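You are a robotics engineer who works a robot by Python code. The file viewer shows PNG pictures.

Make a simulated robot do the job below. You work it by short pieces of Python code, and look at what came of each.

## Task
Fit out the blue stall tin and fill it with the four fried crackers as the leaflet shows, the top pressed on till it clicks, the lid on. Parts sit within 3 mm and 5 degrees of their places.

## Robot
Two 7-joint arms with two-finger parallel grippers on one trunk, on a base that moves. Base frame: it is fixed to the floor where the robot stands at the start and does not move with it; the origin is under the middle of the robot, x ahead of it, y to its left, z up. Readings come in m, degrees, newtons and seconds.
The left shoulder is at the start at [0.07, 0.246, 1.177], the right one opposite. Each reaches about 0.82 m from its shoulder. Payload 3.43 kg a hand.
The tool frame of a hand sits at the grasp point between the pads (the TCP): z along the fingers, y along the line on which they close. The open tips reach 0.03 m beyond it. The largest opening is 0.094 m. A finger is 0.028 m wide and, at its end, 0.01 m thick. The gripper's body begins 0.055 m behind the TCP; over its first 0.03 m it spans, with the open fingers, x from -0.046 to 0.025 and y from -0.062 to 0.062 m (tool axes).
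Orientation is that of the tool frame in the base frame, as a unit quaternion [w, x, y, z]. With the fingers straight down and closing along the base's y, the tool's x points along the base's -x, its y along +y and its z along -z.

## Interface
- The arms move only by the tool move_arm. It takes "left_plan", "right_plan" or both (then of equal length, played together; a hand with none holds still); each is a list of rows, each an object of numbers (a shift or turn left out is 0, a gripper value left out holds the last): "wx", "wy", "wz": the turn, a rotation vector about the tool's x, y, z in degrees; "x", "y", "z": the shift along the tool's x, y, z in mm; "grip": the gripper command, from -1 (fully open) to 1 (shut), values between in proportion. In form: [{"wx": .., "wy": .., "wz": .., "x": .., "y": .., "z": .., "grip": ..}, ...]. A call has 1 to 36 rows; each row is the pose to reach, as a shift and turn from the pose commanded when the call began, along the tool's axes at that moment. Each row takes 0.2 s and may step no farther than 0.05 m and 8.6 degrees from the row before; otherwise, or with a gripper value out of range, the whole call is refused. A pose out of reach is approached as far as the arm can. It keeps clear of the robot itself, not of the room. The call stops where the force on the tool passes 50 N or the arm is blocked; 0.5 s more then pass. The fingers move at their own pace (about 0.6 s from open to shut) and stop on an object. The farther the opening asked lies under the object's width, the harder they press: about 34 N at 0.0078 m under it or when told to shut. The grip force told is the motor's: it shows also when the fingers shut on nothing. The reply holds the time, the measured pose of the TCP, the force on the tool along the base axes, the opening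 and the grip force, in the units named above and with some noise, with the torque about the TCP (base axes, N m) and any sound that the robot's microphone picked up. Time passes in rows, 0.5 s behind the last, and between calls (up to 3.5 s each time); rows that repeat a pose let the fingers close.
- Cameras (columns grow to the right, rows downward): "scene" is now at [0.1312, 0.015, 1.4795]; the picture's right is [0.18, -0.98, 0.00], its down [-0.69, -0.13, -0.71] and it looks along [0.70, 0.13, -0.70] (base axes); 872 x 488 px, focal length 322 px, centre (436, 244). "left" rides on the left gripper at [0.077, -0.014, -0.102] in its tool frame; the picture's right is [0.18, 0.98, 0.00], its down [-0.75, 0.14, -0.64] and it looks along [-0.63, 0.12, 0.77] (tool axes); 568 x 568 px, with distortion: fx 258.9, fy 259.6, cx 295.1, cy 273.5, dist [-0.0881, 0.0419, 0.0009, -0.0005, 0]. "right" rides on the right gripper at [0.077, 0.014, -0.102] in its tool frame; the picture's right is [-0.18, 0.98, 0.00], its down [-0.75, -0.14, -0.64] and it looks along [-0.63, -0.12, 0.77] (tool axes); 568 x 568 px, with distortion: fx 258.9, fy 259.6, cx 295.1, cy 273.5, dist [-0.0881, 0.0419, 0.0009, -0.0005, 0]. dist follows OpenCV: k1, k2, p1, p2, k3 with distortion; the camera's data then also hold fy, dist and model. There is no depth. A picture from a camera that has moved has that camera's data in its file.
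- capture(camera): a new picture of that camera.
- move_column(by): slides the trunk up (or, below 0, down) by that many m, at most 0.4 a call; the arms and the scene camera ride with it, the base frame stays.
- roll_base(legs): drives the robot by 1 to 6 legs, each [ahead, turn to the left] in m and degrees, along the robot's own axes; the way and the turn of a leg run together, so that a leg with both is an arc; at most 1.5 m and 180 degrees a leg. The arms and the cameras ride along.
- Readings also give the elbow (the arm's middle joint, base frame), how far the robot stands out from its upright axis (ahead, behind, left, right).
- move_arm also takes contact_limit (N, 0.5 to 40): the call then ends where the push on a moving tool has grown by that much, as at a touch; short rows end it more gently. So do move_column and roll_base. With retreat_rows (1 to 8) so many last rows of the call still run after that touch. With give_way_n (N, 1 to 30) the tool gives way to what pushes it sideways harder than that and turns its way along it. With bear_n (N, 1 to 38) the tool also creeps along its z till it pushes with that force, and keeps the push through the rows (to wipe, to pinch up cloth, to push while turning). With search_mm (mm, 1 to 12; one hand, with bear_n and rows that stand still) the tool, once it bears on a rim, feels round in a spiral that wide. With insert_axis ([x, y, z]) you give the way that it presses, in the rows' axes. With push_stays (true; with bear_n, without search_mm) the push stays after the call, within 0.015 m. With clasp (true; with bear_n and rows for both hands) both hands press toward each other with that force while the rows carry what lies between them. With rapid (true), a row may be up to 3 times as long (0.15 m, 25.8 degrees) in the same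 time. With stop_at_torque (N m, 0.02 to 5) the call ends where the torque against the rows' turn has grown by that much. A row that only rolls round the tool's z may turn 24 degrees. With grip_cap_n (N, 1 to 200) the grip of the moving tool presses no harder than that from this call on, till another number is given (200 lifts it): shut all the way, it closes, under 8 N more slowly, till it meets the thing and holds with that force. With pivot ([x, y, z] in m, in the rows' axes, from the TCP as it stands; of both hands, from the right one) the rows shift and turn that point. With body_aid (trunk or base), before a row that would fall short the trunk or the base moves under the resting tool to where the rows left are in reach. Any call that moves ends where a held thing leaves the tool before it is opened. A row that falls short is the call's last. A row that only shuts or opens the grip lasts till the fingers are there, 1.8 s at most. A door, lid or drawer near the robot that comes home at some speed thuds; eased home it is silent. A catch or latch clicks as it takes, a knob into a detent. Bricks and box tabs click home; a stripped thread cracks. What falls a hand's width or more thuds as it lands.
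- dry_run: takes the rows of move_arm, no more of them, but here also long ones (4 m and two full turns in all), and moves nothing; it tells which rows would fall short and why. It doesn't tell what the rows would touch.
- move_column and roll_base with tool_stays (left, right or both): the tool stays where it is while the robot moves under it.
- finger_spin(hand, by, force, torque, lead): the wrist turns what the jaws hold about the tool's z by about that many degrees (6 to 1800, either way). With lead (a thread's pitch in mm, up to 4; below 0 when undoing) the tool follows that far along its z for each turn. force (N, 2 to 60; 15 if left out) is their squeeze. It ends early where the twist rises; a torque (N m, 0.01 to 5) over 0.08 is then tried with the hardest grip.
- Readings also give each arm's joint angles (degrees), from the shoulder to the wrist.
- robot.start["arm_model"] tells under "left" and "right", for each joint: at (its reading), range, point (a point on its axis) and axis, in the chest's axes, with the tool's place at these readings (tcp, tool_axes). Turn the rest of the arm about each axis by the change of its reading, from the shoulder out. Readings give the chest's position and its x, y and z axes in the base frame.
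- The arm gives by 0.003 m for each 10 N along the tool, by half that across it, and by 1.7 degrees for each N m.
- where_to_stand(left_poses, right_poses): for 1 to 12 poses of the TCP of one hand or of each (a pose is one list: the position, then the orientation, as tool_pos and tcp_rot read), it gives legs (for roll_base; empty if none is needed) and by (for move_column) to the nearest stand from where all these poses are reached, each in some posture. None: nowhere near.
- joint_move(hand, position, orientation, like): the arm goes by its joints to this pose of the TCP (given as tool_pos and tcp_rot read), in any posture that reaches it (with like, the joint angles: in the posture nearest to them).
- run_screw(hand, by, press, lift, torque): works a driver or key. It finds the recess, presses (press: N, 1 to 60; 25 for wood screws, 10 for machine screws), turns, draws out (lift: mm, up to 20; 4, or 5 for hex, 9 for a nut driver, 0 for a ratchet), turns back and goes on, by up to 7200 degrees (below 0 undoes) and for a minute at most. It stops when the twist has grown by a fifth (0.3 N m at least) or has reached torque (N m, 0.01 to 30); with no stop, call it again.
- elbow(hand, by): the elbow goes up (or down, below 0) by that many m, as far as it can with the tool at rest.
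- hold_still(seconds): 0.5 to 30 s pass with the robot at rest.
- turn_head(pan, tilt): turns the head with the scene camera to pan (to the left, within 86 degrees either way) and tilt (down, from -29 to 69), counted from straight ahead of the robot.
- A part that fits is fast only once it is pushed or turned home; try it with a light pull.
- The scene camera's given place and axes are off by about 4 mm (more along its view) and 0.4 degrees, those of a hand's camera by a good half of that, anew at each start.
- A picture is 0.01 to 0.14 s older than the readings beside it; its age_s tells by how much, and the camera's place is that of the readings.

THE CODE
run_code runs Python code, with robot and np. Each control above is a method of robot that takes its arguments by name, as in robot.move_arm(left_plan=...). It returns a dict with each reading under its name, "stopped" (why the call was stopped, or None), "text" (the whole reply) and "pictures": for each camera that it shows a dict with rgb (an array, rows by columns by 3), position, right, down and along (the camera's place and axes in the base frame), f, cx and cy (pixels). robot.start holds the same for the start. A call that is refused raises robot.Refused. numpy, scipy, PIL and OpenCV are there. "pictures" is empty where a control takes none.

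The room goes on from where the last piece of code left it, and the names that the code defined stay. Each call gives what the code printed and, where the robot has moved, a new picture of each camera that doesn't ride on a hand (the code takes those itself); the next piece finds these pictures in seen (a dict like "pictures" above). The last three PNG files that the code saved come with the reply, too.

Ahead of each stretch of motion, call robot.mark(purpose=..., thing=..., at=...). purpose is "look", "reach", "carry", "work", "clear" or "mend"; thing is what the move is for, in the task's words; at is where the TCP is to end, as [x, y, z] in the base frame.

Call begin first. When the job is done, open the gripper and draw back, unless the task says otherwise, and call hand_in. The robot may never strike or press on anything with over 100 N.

Request:
begin()

```text
The code runs in /workdir/runs/start0.
time_s: 0.0
left_tool_pos: [0.4815, 0.3371, 1.1622]
left_tcp_rot: [0.0, -0.001, 1.0, 0.0]
left_force: [-0.1, 0.4, 0.1]
left_wrist_torque: [-0.02, -0.03, 0.01]
left_gripper_width: 0.0939
left_finger_force: 0.1
left_joint angles: [164.7, -2.8, -16.4, 97.9, 30.4, -80.7, 5.1]
left_elbow: [0.1736, 0.2403, 1.4476]
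right_tool_pos: [0.3435, -0.0992, 1.2013]
right_tcp_rot: [0.001, 0.0, 1.0, 0.0]
right_force: [0.0, -0.2, 0.0]
right_wrist_torque: [0.0, 0.01, 0.01]
right_gripper_width: 0.0942
right_finger_force: 0.0
right_joint angles: [146.9, 39.2, 70.7, 117.2, 101.6, 108.5, -144.8]
right_elbow: [0.2138, -0.4091, 1.3743]
trunk travel left (down, up): [-0.757, 0.083]
robot x, y, heading: [0.0022, 0.005, 0.0]
stands out: [0.527, 0.272, 0.398, 0.478]
chest position: [0.0004, 0.0002, 1.1758]
chest axes: [[1.0, 0.0, -0.0001], [0.0, 1.0, 0.0], [0.0001, 0.0, 1.0]]
head pan, tilt: [10.4, 44.8]
at 0 s; pictures: scene
```

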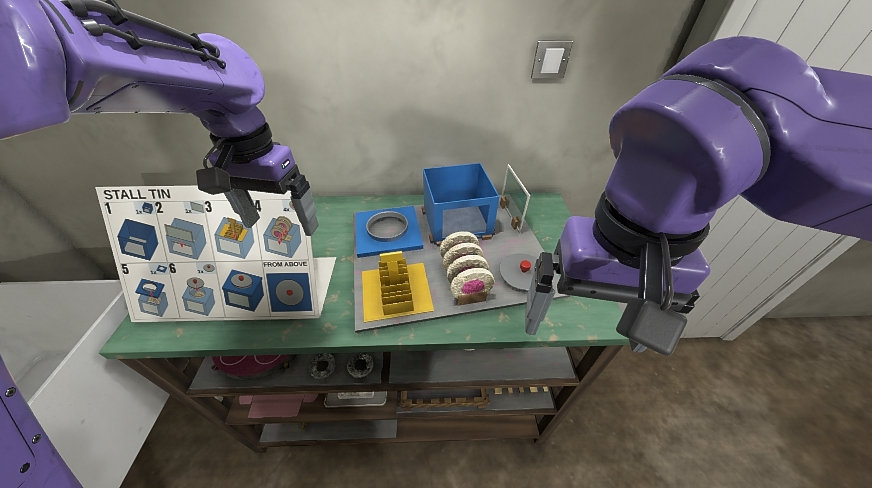

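```python
from PIL import Image
import cv2
print(robot.start.keys())
P={}
for c in ['scene','left','right']:
    r=robot.capture(camera=c)
    p=r['pictures'][c]; P[c]=p
    print(c,{k:v for k,v in p.items() if k!='rgb'})
def crop(p,box,s,name):
    im=Image.fromarray(p['rgb'] if isinstance(p,dict) else p).crop(box)
    im=im.resize((int(im.width*s),int(im.height*s)),Image.LANCZOS); im.save(name)
crop(P['scene'],(90,175,340,330),5,'a.png')
crop(P['left'],(0,0,568,568),2,'b.png')
crop(P['right'],(0,0,568,568),2,'c.png')
print(robot.start['arm_model'])
```

```text
dict_keys(['stopped', 'text', 'time_s', 'left_tool_pos', 'left_tcp_rot', 'left_force', 'left_wrist_torque', 'left_gripper_width', 'left_finger_force', 'left_joint angles', 'left_elbow', 'right_tool_pos', 'right_tcp_rot', 'right_force', 'right_wrist_torque', 'right_gripper_width', 'right_finger_force', 'right_joint angles', 'right_elbow', 'trunk travel left (down, up)', 'robot x, y, heading', 'stands out', 'chest position', 'chest axes', 'head pan, tilt', 'pictures', 'arm_model'])
scene {'position': array([0.1312, 0.015 , 1.4795]), 'right': array([ 0.1812, -0.9835,  0.    ]), 'down': array([-0.6932, -0.1277, -0.7094]), 'along': array([ 0.6976,  0.1285, -0.7049]), 'f': 321.7, 'cx': 436.0, 'cy': 244.0, 'age_s': 0.095}
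left {'position': array([0.4045, 0.3209, 1.2638]), 'right': array([-1.826e-01,  9.832e-01,  3.000e-04]), 'down': array([0.754 , 0.1398, 0.6419]), 'along': array([ 0.631 ,  0.1174, -0.7668]), 'f': 258.9, 'cx': 295.1, 'cy': 273.5, 'fy': 259.6, 'dist': array([-0.0881,  0.0419,  0.0009, -0.0005,  0.    ]), 'model': 'radial', 'age_s': 0.098}
right {'position': array([ 0.2688, -0.0848,  1.3018]), 'right': array([0.1852, 0.9827, 0.0027]), 'down': array([ 0.7533, -0.1437,  0.6419]), 'along': array([ 0.6311, -0.1168, -0.7669]), 'f': 258.9, 'cx': 295.1, 'cy': 273.5, 'fy': 259.6, 'dist': array([-0.0881,  0.0419,  0.0009, -0.0005,  0.    ]), 'model': 'radial', 'age_s': 0.082}
{'left': {'at': [164.71, -2.76, -16.39, 97.92, 30.39, -80.73, 5.1], 'range': [[-66.0, 170.0], [-23.0, 147.0], [-147.0, 147.0], [2.0, 144.0], [-164.0, 164.0], [-164.0, 164.0], [-172.0, 172.0]], 'point': [[0.0699, 0.1771, 0.0001], [0.0699, 0.2463, 0.0001], [0.0927, 0.2421, 0.0838], [0.1737, 0.2407, 0.2719], [0.2798, 0.271, 0.2596], [0.4808, 0.336, 0.1754], [0.4809, 0.336, 0.1204]], 'axis': [[0.0, -1.0, 0.0], [-0.9646, 0.0, 0.2637], [-0.2634, 0.0481, -0.9635], [-0.26, 0.9583, 0.1189], [-0.8839, -0.2857, 0.3703], [-0.0776, -0.8626, 0.5], [-0.0007, -0.0002, 1.0]], 'slides': [False, False, False, False, False, False, False], 'tcp': [0.481, 0.336, -0.0146], 'tool_axes': [[-1.0, 0.0003, -0.0007], [0.0003, 1.0, 0.0002], [0.0007, 0.0002, -1.0]]}, 'right': {'at': [146.89, 39.16, 70.73, 117.17, 101.56, 108.46, -144.77], 'range': [[-66.0, 170.0], [-23.0, 147.0], [-147.0, 147.0], [2.0, 144.0], [-164.0, 164.0], [-164.0, 164.0], [-172.0, 172.0]], 'point': [[0.0699, -0.1771, 0.0001], [0.0699, -0.2463, 0.0001], [0.1067, -0.3011, 0.0565], [0.2104, -0.4074, 0.1976], [0.2663, -0.3136, 0.2177], [0.3441, -0.0999, 0.2148], [0.3442, -0.0999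, 0.1598]], 'axis': [[0.0, -1.0, 0.0], [0.8376, 0.0, -0.5462], [0.4236, -0.6314, 0.6495], [-0.6769, 0.2559, 0.6902], [0.3422, 0.9395, -0.0127], [-0.4991, 0.7074, -0.5005], [0.0004, -0.0001, -1.0]], 'slides': [False, False, False, False, False, False, False], 'tcp': [0.3442, -0.0999, 0.0248], 'tool_axes': [[-1.0, 0.0002, -0.0004], [0.0002, 1.0, -0.0001], [0.0004, -0.0001, -1.0]]}}
at 0 s; pictures: a.png, b.png, c.png
```

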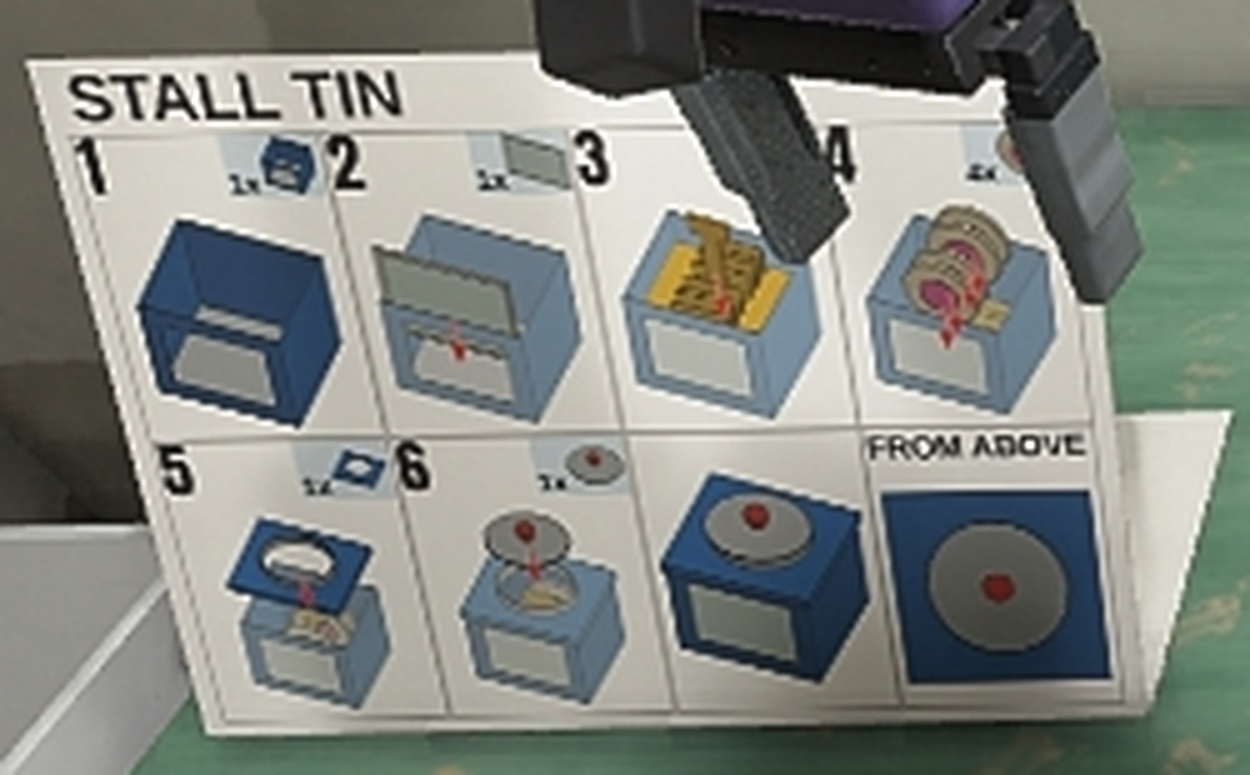

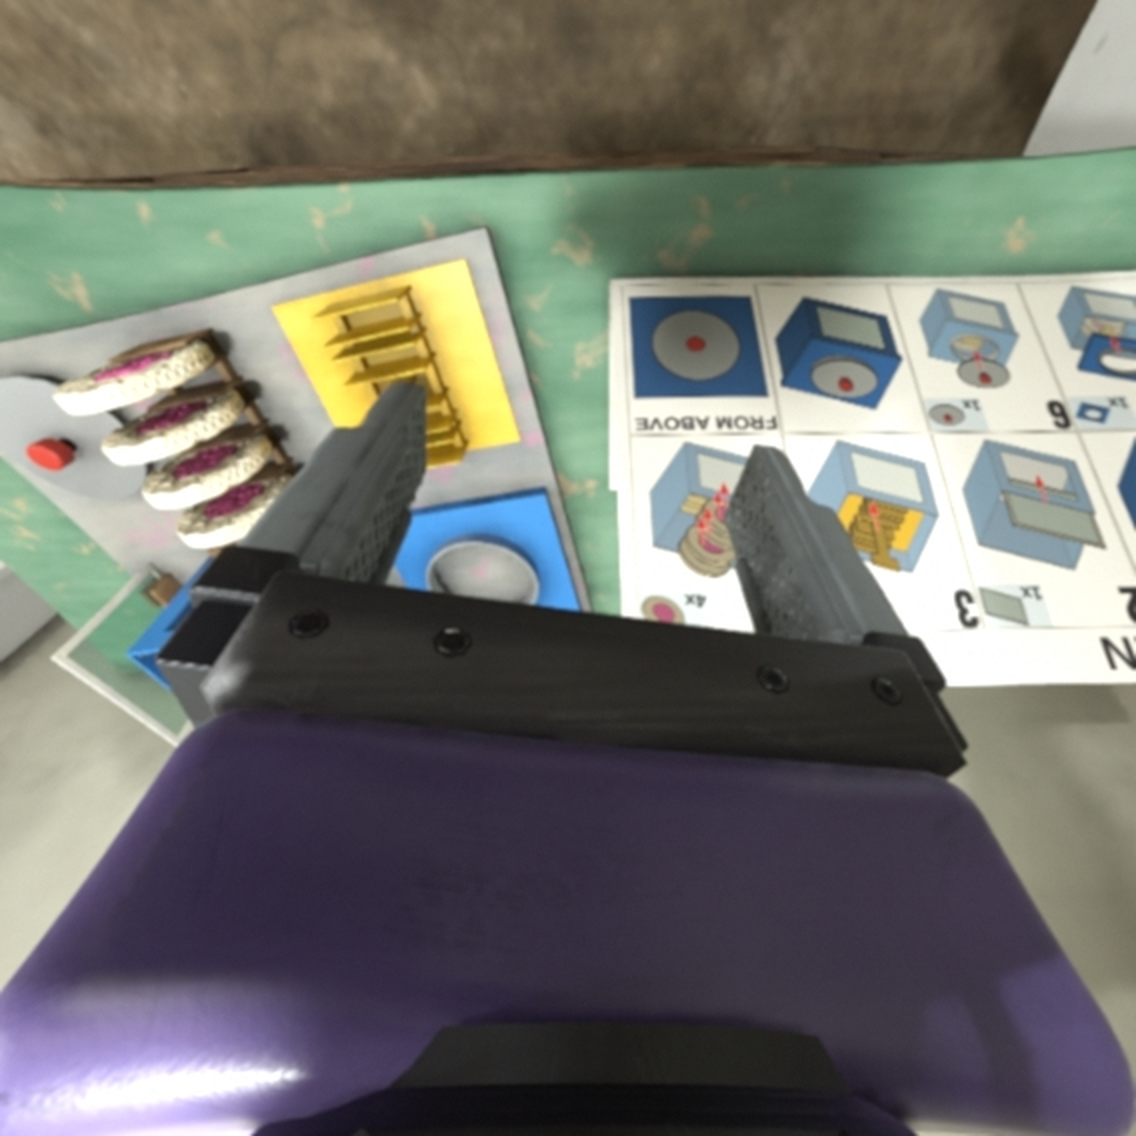

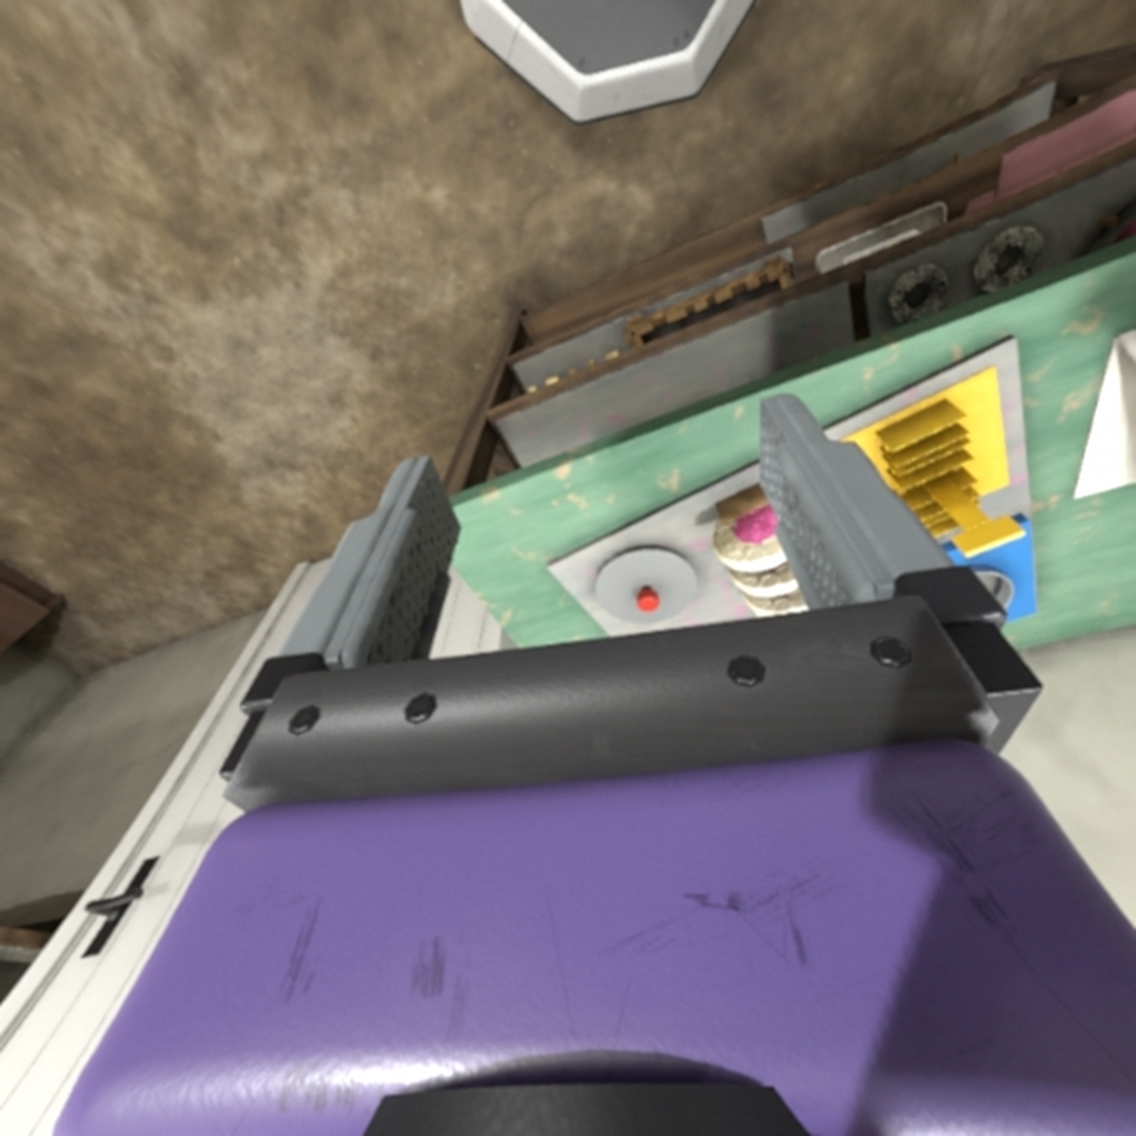

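```python
def cap(c,n=6):
    ims=[];
    for i in range(n):
        p=robot.capture(camera=c)['pictures'][c]; ims.append(p['rgb'].astype(np.float32))
    p=dict(p); p['rgb']=np.clip(np.mean(ims,0)+.5,0,255).astype(np.uint8)
    return p
S0=cap('scene');L0=cap('left');R0=cap('right')
crop(S0,(340,150,580,345),6,'a.png')
im=Image.fromarray(L0['rgb']).crop((295,125,568,350)).rotate(180); im.resize((im.width*5,im.height*5),Image.LANCZOS).save('b.png')
crop(L0,(0,100,310,390),4,'c.png')
```

```text
at 0 s; pictures: a.png, b.png, c.png
```

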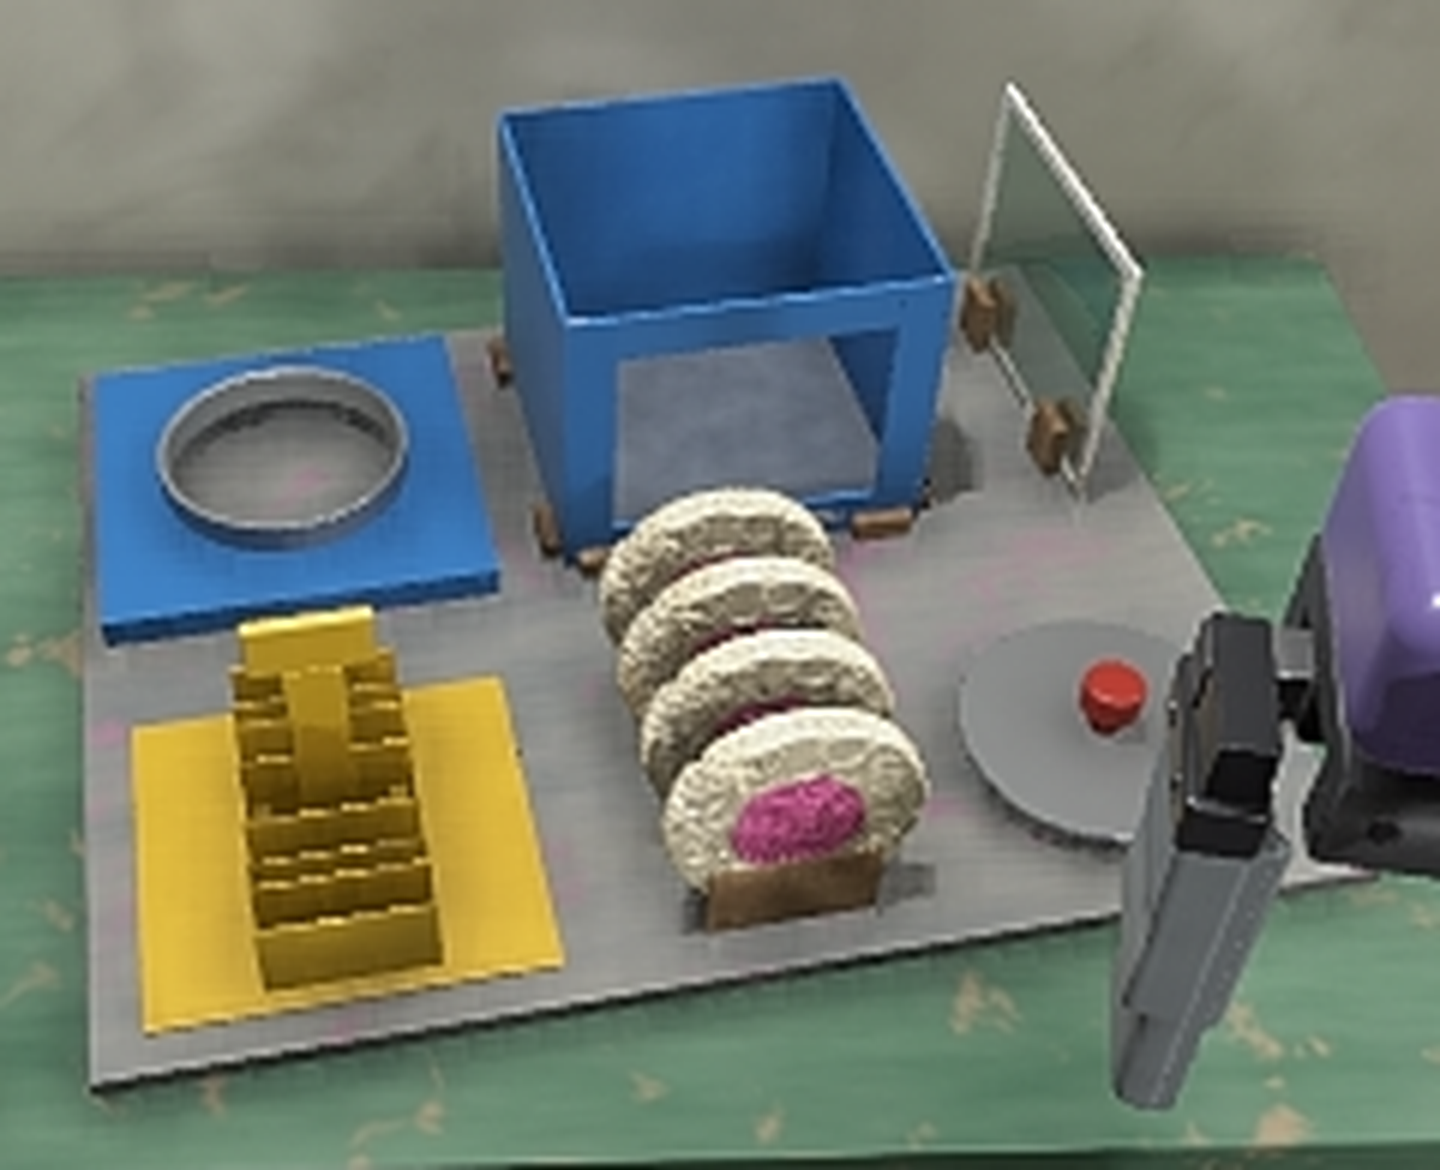

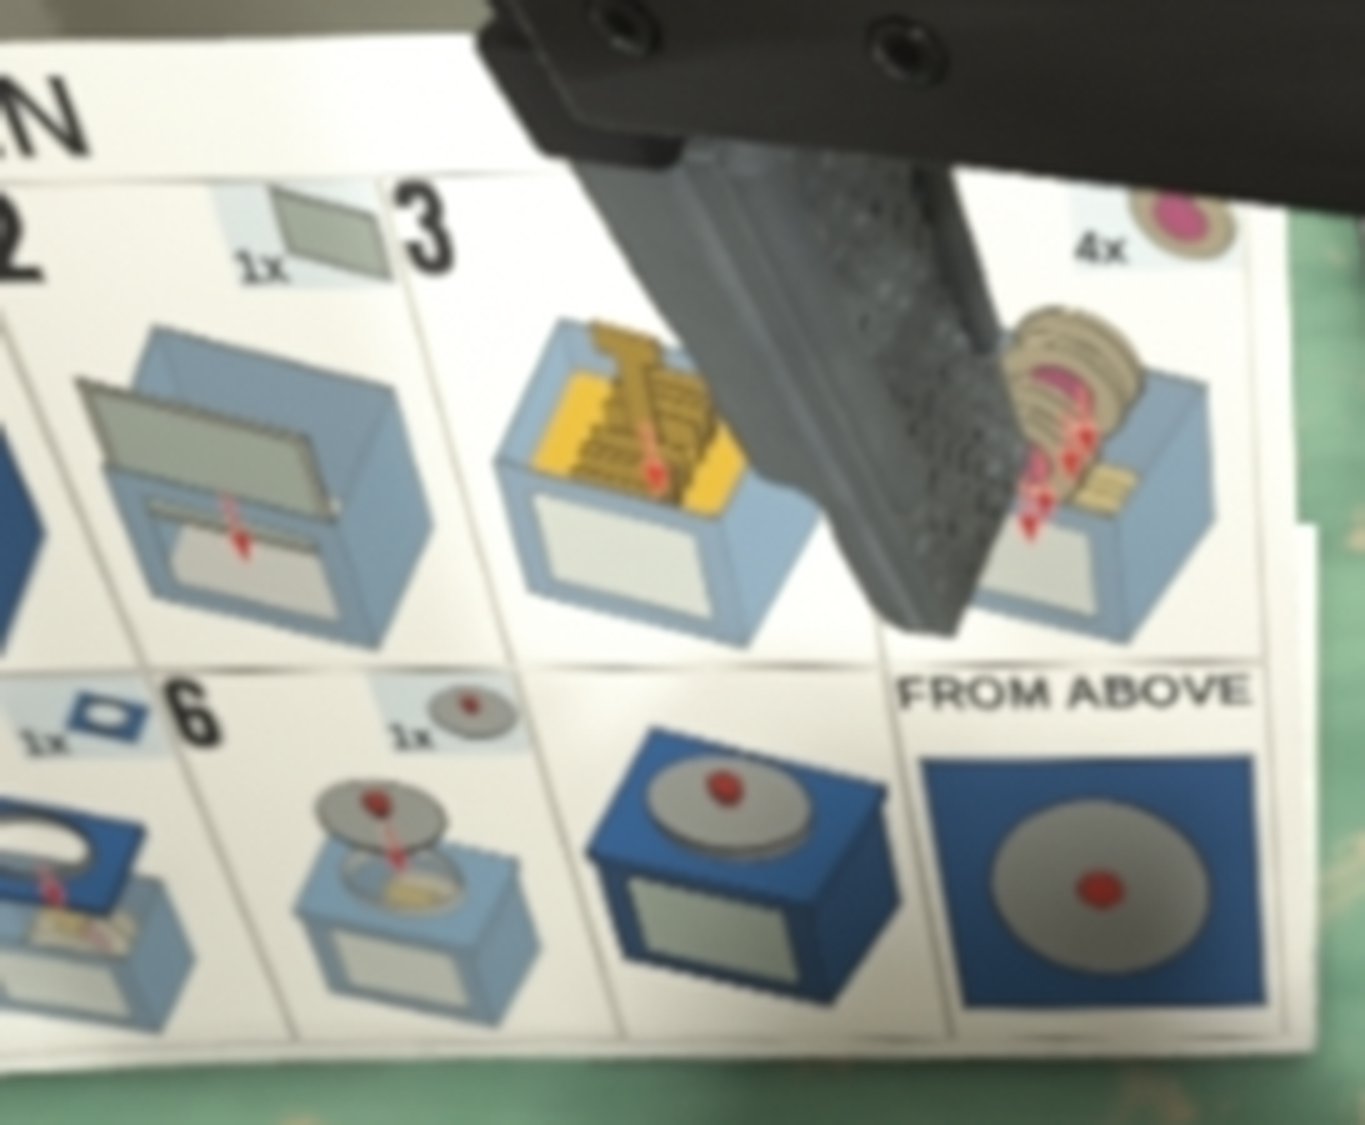

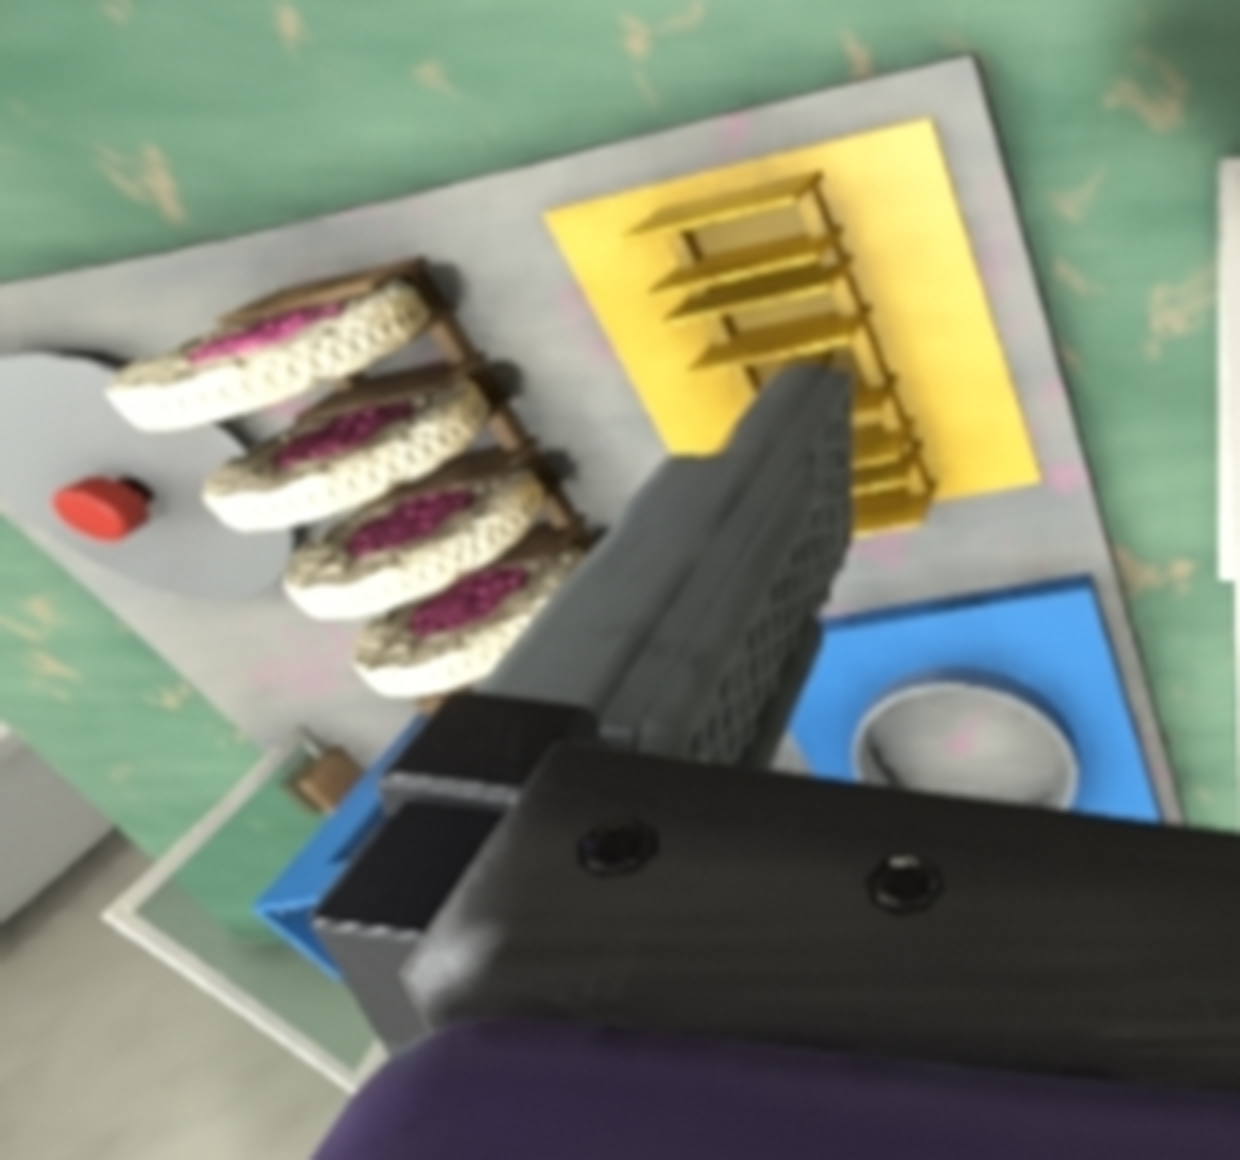

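```python
from scipy.spatial.transform import Rotation as Rot
from scipy.optimize import least_squares
np.set_printoptions(precision=4,suppress=True,linewidth=160)
def Kd(p):
    K=np.array([[p['f'],0,p['cx']],[0,p.get('fy',p['f']),p['cy']],[0,0,1.]])
    return K,np.array(p.get('dist',np.zeros(5)),float)
def Rc(p):
    M=np.array([p['right'],p['down'],p['along']],float).T
    U,_,V=np.linalg.svd(M); return U@V
def ray(p,uv):
    K,d=Kd(p)
    n=cv2.undistortPointsIter(np.array([[uv]],float),K,d,None,None,(3,100,1e-9))[0,0] if hasattr(cv2,'undistortPointsIter') else cv2.undistortPoints(np.array([[uv]],float),K,d)[0,0]
    v=Rc(p)@np.array([n[0],n[1],1]); return np.array(p['position'],float),v/np.linalg.norm(v)
def proj(p,X):
    X=np.atleast_2d(np.array(X,float)); K,d=Kd(p)
    Xc=(X-p['position'])@Rc(p)
    x=Xc[:,0]/Xc[:,2]; y=Xc[:,1]/Xc[:,2]; r2=x*x+y*y
    k=1+d[0]*r2+d[1]*r2*r2
    xd=x*k+2*d[2]*x*y+d[3]*(r2+2*x*x); yd=y*k+d[2]*(r2+2*y*y)+2*d[3]*x*y
    return np.stack([K[0,0]*xd+K[0,2],K[1,1]*yd+K[1,2]],1)
def tri(obs):
    A=np.zeros((3,3));b=np.zeros(3)
    for p,uv in obs:
        o,v=ray(p,uv);M=np.eye(3)-np.outer(v,v);A+=M;b+=M@o
    X=np.linalg.solve(A,b)
    return X,[np.round(proj(p,X)[0]-uv,1) for p,uv in obs]
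def onz(p,uv,z):
    o,v=ray(p,uv); return o+v*(z-o[2])/v[2]
sa=lambda x,y:(S0,(340+x/6,150+y/6)); la=lambda x,y:(L0,(x/4,100+y/4)); ra=lambda x,y:(R0,(x/2,y/2))
for n,o in dict(board=[sa(92,1085),la(972,56),ra(1014,339)],yFL=[sa(145,1035),la(932,119),ra(995,367)],yFR=[sa(565,965),la(543,213)],yBL=[sa(131,731),la(1041,482),ra(1008,485)],
  topFL=[sa(102,628),la(1090,587)],tinFR=[sa(952,275),la(256,908)],pane=[sa(1139,272),la(105,915)],knob=[sa(1113,685),la(95,510),ra(648,601)],
  hL=[sa(240,628),ra(1022,535)],hR=[sa(372,612),ra(966,555)]).items():
    print(n,*tri(o))
crop(R0,(260,150,540,330),5,'a.png')
crop(S0,(410,155,540,250),10,'b.png')
```

```text
board [0.4704 0.259  0.8444] [array([ 0.4, -4. ]), array([ 0.6, -1.4]), array([-1.4, -3.7])]
yFL [0.4923 0.2463 0.8484] [array([ 0.1, -4.2]), array([ 0.4, -1.7]), array([-1.7, -3.5])]
yFR [0.5518 0.0946 0.8385] [array([ 0.9, -1.7]), array([ 1.2, -2.6])]
yBL [0.6314 0.3007 0.8505] [array([ 0.3, -3.4]), array([ 0.3, -1.7]), array([-1. , -2.6])]
topFL [0.6813 0.3307 0.8505] [array([ 0.8, -1.6]), array([ 1.1, -2.3])]
tinFR [ 0.8309 -0.0215  0.9821] [array([ 0.1, -1. ]), array([ 0.4, -1.5])]
pane [ 0.8624 -0.1033  0.9726] [array([ 0.1, -1.2]), array([ 0.6, -1.8])]
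knob [ 0.6986 -0.1021  0.8841] [array([-1.9, -2.5]), array([-1. , -0.9]), array([-2.1, -1.6])]
hL [0.5776 0.2172 0.9824] [array([ 0.8, -2.6]), array([ 0.1, -3.5])]
hR [0.5851 0.1704 0.9903] [array([ 0.7, -2.1]), array([ 0.1, -2.8])]
at 0 s; pictures: a.png, b.png
```

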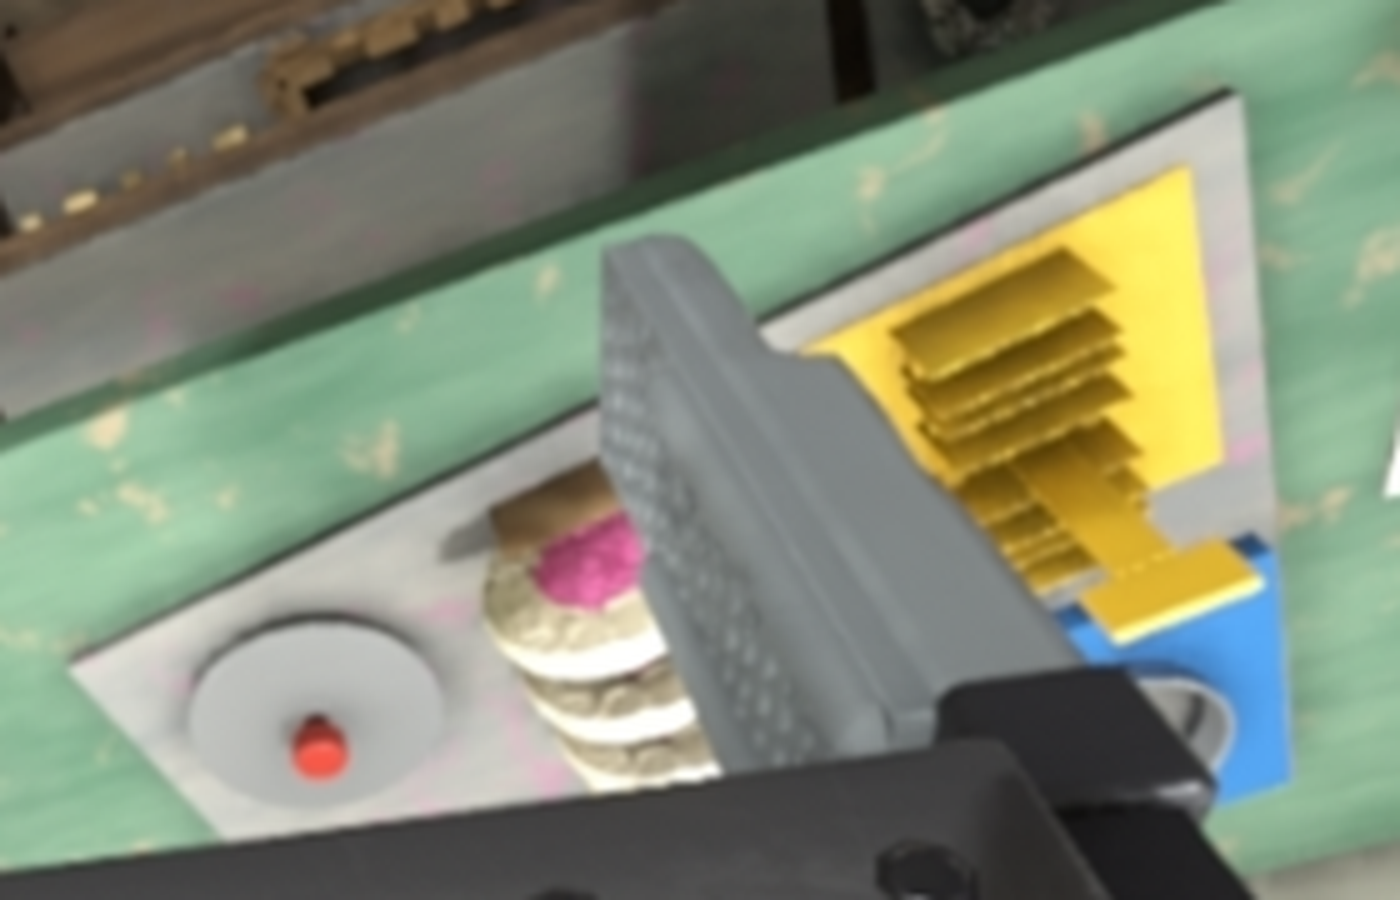

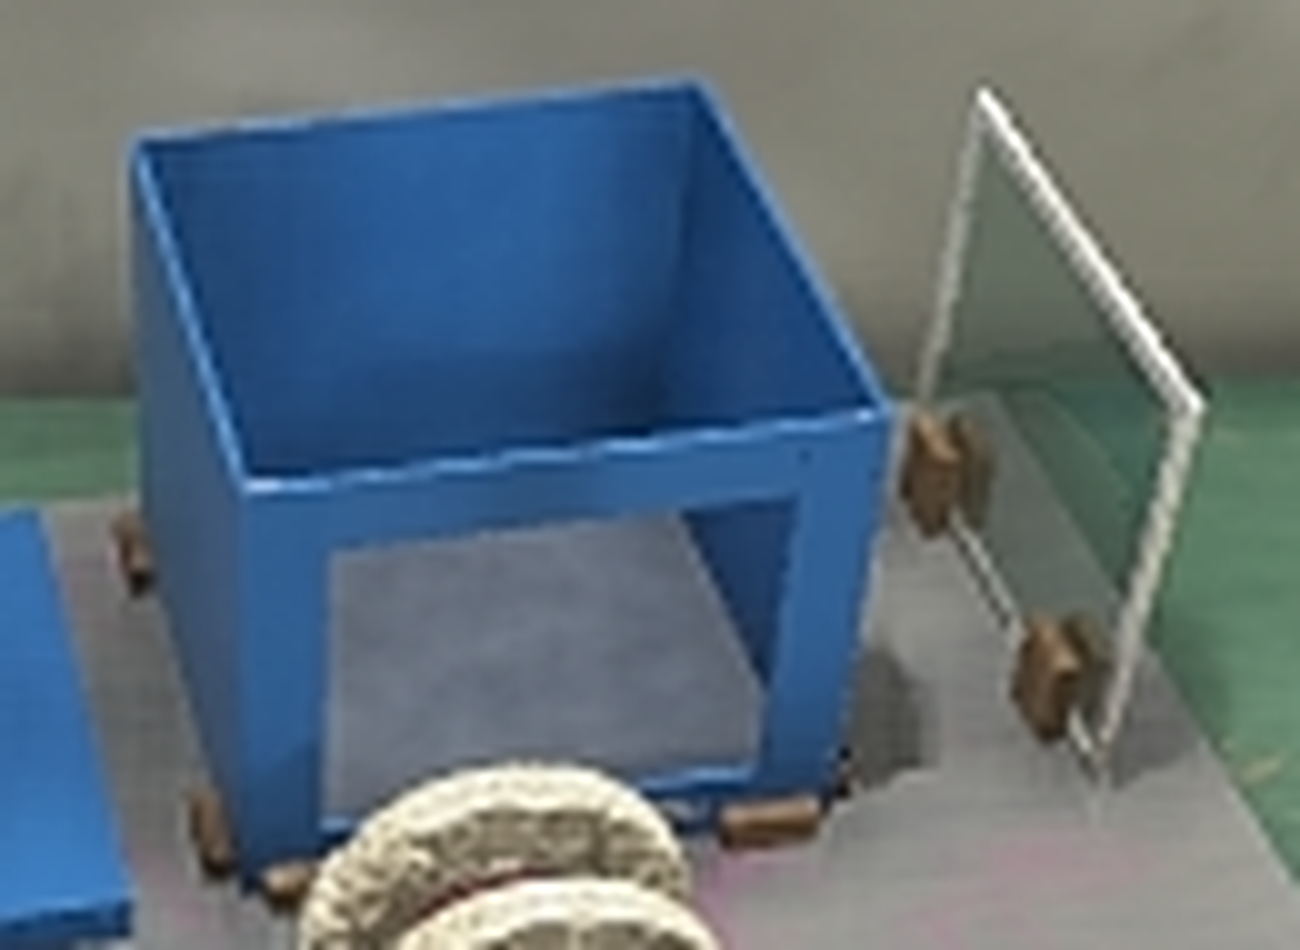

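```python
for n,uv in dict(FL=(100,353),FR=(629,337),BR=(560,193),BM=(340,196),Fm=(436,343)).items(): print(n,onz(S0,uv,0.838))
for n,xy in dict(FL=(567,321),FR=(952,275),BL=(499,115),BR=(838,77),pF=(1139,272),pB=(1010,85)).items(): print(n,onz(*sa(*xy),0.98))
for n,xy in dict(FL=(567,560),FR=(925,505),pF=(1082,497)).items(): print(n,onz(*sa(*xy),0.846))
print('base', [onz(*ra(*xy),0.15) for xy in [(580,120),(695,95),(468,25)]],[onz(*ra(*xy),0.3) for xy in [(580,120),(695,95),(468,25)]])
print('legs',onz(S0,(539,441),0),onz(S0,(257,451),0),onz(*ra(522,312),0))
print('wall',onz(S0,(760,318),0),onz(S0,(870,318),0),onz(S0,(700,338),0),onz(S0,(730,338),0))
def Rdown(yaw,tilt=0,roll=0):
    # yaw: heading of -x tool axis; tilt: about tool y (fingers lean forward), roll about tool x
    return Rot.from_euler('z',yaw,degrees=True)*Rot.from_quat([0,1,0,0])*Rot.from_euler('y',-tilt,degrees=True)*Rot.from_euler('x',roll,degrees=True)
def wq(R): q=R.as_quat(); return [q[3],q[0],q[1],q[2]]
def fq(q): return Rot.from_quat([q[1],q[2],q[3],q[0]])
def pose(p,R): return [float(v) for v in list(p)+wq(R)]
print(Rdown(0,20).as_matrix())
for yaw in (111,-69):
  ps=[pose((0.875,0.092,1.0),Rdown(yaw)),pose((0.875,0.092,1.12),Rdown(yaw)),pose((0.92,0.11,0.96),Rdown(yaw))]
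  print(robot.where_to_stand(right_poses=ps)['text'])
  print(robot.where_to_stand(left_poses=ps)['text'])
print(robot.where_to_stand(right_poses=[pose((0.94,-0.07,0.97),Rdown(21))])['text'])
```

```text
FL [0.3168 0.77   0.838 ]
FR [ 0.5584 -0.3364  0.838 ]
BR [ 1.0812 -0.2344  0.838 ]
BM [0.9311 0.4873 0.838 ]
Fm [0.4677 0.077  0.838 ]
FL [0.7674 0.1361 0.98  ]
FR [ 0.8293 -0.0217  0.98  ]
BL [0.9192 0.1977 0.98  ]
BR [0.9833 0.0409 0.98  ]
pF [ 0.8462 -0.1012  0.98  ]
pB [ 0.9911 -0.0425  0.98  ]
FL [0.76   0.1351 0.846 ]
FR [ 0.8281 -0.0271  0.846 ]
pF [ 0.8475 -0.1013  0.846 ]
base [array([ 0.2504, -0.0961,  0.15  ]), array([0.2533, 0.1056, 0.15  ]), array([ 0.1011, -0.2504,  0.15  ])] [array([ 0.2528, -0.0947,  0.3   ]), array([0.2553, 0.0808, 0.3   ]), array([ 0.123 , -0.2288,  0.3   ])]
legs [ 0.5612 -0.3286  0.    ] [0.3233 0.7712 0.    ] [ 0.5854 -0.308   0.    ]
wall [ 1.3595 -1.5042  0.    ] [ 1.4651 -2.0774  0.    ] [ 1.1754 -1.1461  0.    ] [ 1.2028 -1.2949  0.    ]
[[-0.9397  0.      0.342 ]
 [ 0.      1.      0.    ]
 [-0.342   0.     -0.9397]]
legs: [[0.0, 45.0], [0.2121, 0.0], [0.0, 15.0]]
by: 0.0
legs: [[0.0, -33.7], [0.2704, 0.0], [0.0, 3.7]]
by: 0.0
legs: [[0.0, 45.0], [0.2121, 0.0], [0.0, 15.0]]
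by: 0.0
legs: [[0.0, -33.7], [0.2704, 0.0], [0.0, 3.7]]
by: 0.0
legs: [[0.0, -33.7], [0.2704, 0.0], [0.0, 93.7]]
by: 0.0
at 0 s; pictures: scene
```

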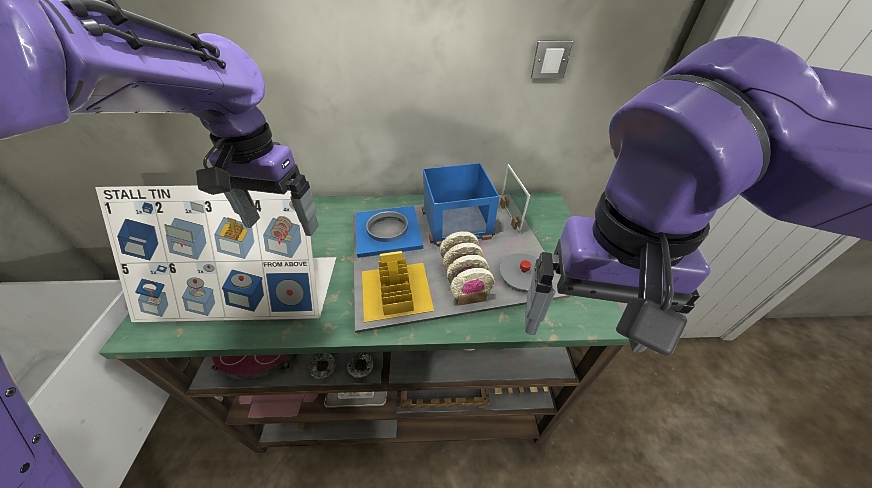

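```python
AM=robot.start['arm_model']
def fk(h,q):
    m=AM[h];T=np.eye(4);pts=[]
    for i in range(7):
        ax=np.array(m['axis'][i]);ax=ax/np.linalg.norm(ax);pt=np.array(m['point'][i])
        pts.append((T@np.r_[pt,1])[:3])
        R=Rot.from_rotvec(ax*np.radians(q[i]-m['at'][i])).as_matrix();M=np.eye(4);M[:3,:3]=R;M[:3,3]=pt-R@pt;T=T@M
    return (T@np.r_[m['tcp'],1])[:3],T[:3,:3]@np.array(m['tool_axes']).T,np.array(pts)
q=np.array(AM['right']['at'])
for e in (2,20,40,60,120,135,144):
    q[3]=e;_,_,pts=fk('right',q);print(e,np.linalg.norm(pts[5]-pts[1]))
print('crk1 top',tri([sa(795,722),(R0,(260+570/5,150+668/5))]))
print('stand FL top',tri([sa(708,873),la(420,262)]))
print('stand FR',tri([sa(882,855),la(215,322)]))
print('leaf 3',tri([(S0,(90+592/5,175+157/5)),(L0,(568-423/5,350-226/5))]))
print('leaf N',tri([(S0,(90+378/5,175+92/5)),(L0,(568-52/5,350-115/5))]))
print('leaf knob',tri([(S0,(90+997/5,175+587/5)),(L0,(568-1100/5,350-889/5))]))
```

```text
2 0.6248968298783383
20 0.6248216273975511
40 0.6068003739259916
60 0.5704496725381556
120 0.36540178001269213
135 0.2964738178069078
144 0.25283688646167707
crk1 top (array([0.656 , 0.017 , 0.8885]), [array([ 1.8, -3.7]), array([ 0.8, -4.6])])
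stand FL top (array([0.5806, 0.0474, 0.8582]), [array([-0.9,  1.7]), array([-1.3,  2.6])])
stand FR (array([ 0.6019, -0.0212,  0.8737]), [array([ 0.8, -2.2]), array([ 1.3, -3.2])])
leaf 3 (array([0.6219, 0.6472, 1.0099]), [array([0.4, 0.2]), array([0.7, 0.2])])
leaf N (array([0.6037, 0.7186, 1.0529]), [array([-0.3, -0.6]), array([-0.6, -1.1])])
leaf knob (array([0.5109, 0.4231, 0.8817]), [array([ 1.8, -1.1]), array([ 2.4, -1.9])])
at 0 s; pictures: none, as the robot has not moved
```

```python
def ik(h,p,R,q0,base=(0,0,0),cz=1.176,w=0.002):
    Rb=Rot.from_euler('z',base[2],degrees=True)
    pc=Rb.inv().apply(np.array(p)-np.array([base[0],base[1],cz]));Rt=(Rb.inv()*R).as_matrix()
    lo,hi=np.array(AM[h]['range']).T
    def f(q):
        t,M,_=fk(h,q)
        return np.r_[(t-pc)*1000,np.degrees(Rot.from_matrix(M@Rt.T).as_rotvec())*3,w*(q-q0)]
    s=least_squares(f,np.clip(q0,lo+1.1,hi-1.1),bounds=(lo+1,hi-1))
    return s.x,np.linalg.norm(s.fun[:6])
base=(0.162,0.056,38)
def sim(seq,q,base):
    p0,y0=seq[0][1:]
    for n,p,y in seq[1:]:
        em=0
        for t in np.linspace(0,1,7)[1:]:
            q,e=ik('right',np.array(p0)*(1-t)+np.array(p)*t,Rdown(y0*(1-t)+y*t),q,base,w=0.02);em=max(em,e)
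        print(n,np.round(q),round(em,1),fk('right',q)[2][3]);p0,y0=p,y
st=Rot.from_euler('z',38,degrees=True).apply([0.344,-0.1,1.2])+[0.162,0.056,0]
q0=np.array(AM['right']['at'])
for yp in (21,-159):
    print('--',yp)
    sim([('s',st,38),('overtin',(0.8,0.05,1.1),-69),('pane',(0.92,-0.07,1.0),yp),('paneup',(0.92,-0.07,1.15),yp),('ins',(0.8,0.06,1.15),-69),('ins',(0.8,0.06,1.01),-69),('rack',(0.585,0.195,0.99),-69),('tin',(0.875,0.09,1.14),-69),('c1',(0.605,0.02,0.96),-69),('rear',(0.925,0.11,1.1),-69),('rear',(0.925,0.11,0.96),-69),('top',(0.79,0.28,0.89),-69),('lid',(0.7,-0.1,0.9),-69)],q0,base)
```

```text
-- 21
overtin [142.  63.  43.  94.  76. 109. -86.] 0.0 [ 0.1781 -0.4957  0.1039]
pane [ 148.   59.    9.   84.   90.   73. -171.] 45.7 [ 0.175  -0.493   0.1131]
paneup [ 166.   53.    5.   85.   90.   84. -171.] 72.0 [ 0.1404 -0.4766  0.1635]
ins [158.  46.  21.  89.  99. 101. -90.] 35.4 [ 0.1749 -0.447   0.1828]
ins [145.  52.  20.  97.  97.  81. -77.] 0.0 [ 0.1986 -0.4696  0.1353]
rack [138.  34.  40. 121.  99.  68. -31.] 0.0 [ 0.2555 -0.3931  0.1696]
tin [ 138.   38.   28.   64.  102.  103. -101.] 0.0 [ 0.247  -0.4126  0.1603]
c1 [156.  96.  19. 142.  46. 112. -60.] 0.0 [ 0.0862 -0.5351 -0.032 ]
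rear [ 118.   34.   44.   42.   92.  108. -110.] 0.0 [ 0.3007 -0.3924  0.1004]
rear [105.  39.  48.  49.  95.  90. -98.] 0.0 [ 0.3067 -0.4095  0.0448]
top [ 99.  23.  53.  59.  94.  79. -67.] 0.0 [ 0.3458 -0.3353  0.0255]
lid [116. 112.  53. 125.  43. 104. -89.] 0.0 [ 0.0009 -0.5238 -0.0541]
-- -159
overtin [142.  63.  43.  94.  76. 109. -86.] 0.0 [ 0.1781 -0.4957  0.1039]
pane [124.  67.  43.  68.  78.  97. -18.] 0.0 [ 0.1923 -0.5044  0.0561]
paneup [139.  58.  39.  58.  73. 120. -34.] 0.0 [ 0.1987 -0.4819  0.1123]
ins [146.  58.  42.  89.  78. 115. -91.] 0.0 [ 0.1838 -0.4807  0.1297]
ins [132.  64.  42.  97.  77.  95. -77.] 0.0 [ 0.1923 -0.4981  0.0797]
rack [122.  45.  57. 121.  81.  84. -31.] 0.0 [ 0.2671 -0.433   0.1047]
tin [ 131.   45.   45.   64.   84.  112. -101.] 0.0 [ 0.2486 -0.4357  0.13  ]
c1 [139.  94.  36. 142.  50. 108. -58.] 0.0 [ 0.0874 -0.5363 -0.0163]
rear [ 116.   36.   50.   42.   85.  111. -110.] 0.0 [ 0.3006 -0.3972  0.0934]
rear [103.  40.  54.  49.  88.  92. -98.] 0.0 [ 0.3047 -0.4144  0.0362]
top [ 96.  24.  59.  59.  87.  82. -67.] 0.0 [ 0.3443 -0.3423  0.0139]
lid [110. 110.  58. 125.  46. 100. -86.] 0.0 [ 0.0031 -0.5266 -0.0407]
at 0 s; pictures: none, as the robot has not moved
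```

```python
robot.mark(purpose="reach",thing="the stall tin's parts (stand within reach of them)",at=[0.495,0.19,1.2])
r=robot.roll_base(legs=[[0.175,38]]);print(r['text'])
robot.mark(purpose="look",thing="the stall tin and its parts",at=[float(v) for v in r['right_tool_pos']])
r=robot.turn_head(pan=-38,tilt=48);print(r['text'])
S1=cap('scene');R1=cap('right');L1=cap('left')
crop(R1,(0,0,568,568),2,'a.png');crop(L1,(0,0,568,568),2,'b.png')
print({k:v for k,v in S1.items() if k!='rgb'})
```

```text
time_s: 2.6
left_tool_pos: [0.3364, 0.6183, 1.1623]
left_tcp_rot: [0.0, -0.325, 0.946, 0.0]
left_force: [-0.6, -0.5, -0.2]
left_wrist_torque: [0.0, 0.02, -0.01]
left_gripper_width: 0.0939
left_finger_force: 0.1
left_joint angles: [164.7, -2.8, -16.3, 97.9, 30.4, -80.8, 5.2]
left_elbow: [0.1517, 0.3512, 1.4474]
right_tool_pos: [0.4969, 0.1901, 1.2003]
right_tcp_rot: [0.001, -0.326, 0.945, 0.001]
right_force: [0.0, 0.5, 0.3]
right_wrist_torque: [-0.02, -0.02, -0.02]
right_gripper_width: 0.0942
right_finger_force: 0.0
right_joint angles: [146.9, 39.2, 70.7, 117.2, 101.5, 108.4, -144.8]
right_elbow: [0.5807, -0.133, 1.3732]
trunk travel left (down, up): [-0.757, 0.083]
robot x, y, heading: [0.1642, 0.0555, 37.9]
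stands out: [0.528, 0.272, 0.398, 0.478]
chest position: [0.163, 0.0586, 1.1772]
chest axes: [[0.7874, 0.6165, -0.0008], [-0.6165, 0.7874, -0.0004], [0.0004, 0.0008, 1.0]]
head pan, tilt: [10.4, 44.8]
time_s: 4.2
left_tool_pos: [0.3349, 0.6171, 1.1609]
left_tcp_rot: [0.0, -0.325, 0.946, 0.0]
left_force: [0.4, -0.1, 0.1]
left_wrist_torque: [-0.01, 0.03, 0.01]
left_gripper_width: 0.0939
left_finger_force: 0.0
left_joint angles: [164.7, -2.8, -16.3, 97.9, 30.4, -80.8, 5.2]
left_elbow: [0.1517, 0.3512, 1.4474]
right_tool_pos: [0.4971, 0.1892, 1.2002]
right_tcp_rot: [-0.001, -0.326, 0.945, 0.0]
right_force: [0.2, 0.3, 0.5]
right_wrist_torque: [-0.01, 0.0, 0.0]
right_gripper_width: 0.0942
right_finger_force: 0.1
right_joint angles: [146.9, 39.2, 70.7, 117.2, 101.5, 108.4, -144.8]
right_elbow: [0.5807, -0.133, 1.3732]
trunk travel left (down, up): [-0.757, 0.083]
robot x, y, heading: [0.1642, 0.0555, 37.9]
stands out: [0.527, 0.272, 0.398, 0.478]
chest position: [0.1637, 0.0562, 1.1772]
chest axes: [[0.7874, 0.6165, -0.0001], [-0.6165, 0.7874, 0.0], [0.0001, 0.0001, 1.0]]
head pan, tilt: [-38.0, 48.0]
{'position': array([0.2832, 0.0871, 1.475 ]), 'right': array([ 0.0014, -1.    ,  0.0001]), 'down': array([-0.7431, -0.0011, -0.6691]), 'along': array([ 0.6691,  0.0009, -0.7431]), 'f': 321.7, 'cx': 436.0, 'cy': 244.0, 'age_s': 0.11}
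at 4 s; pictures: scene, a.png, b.png
```

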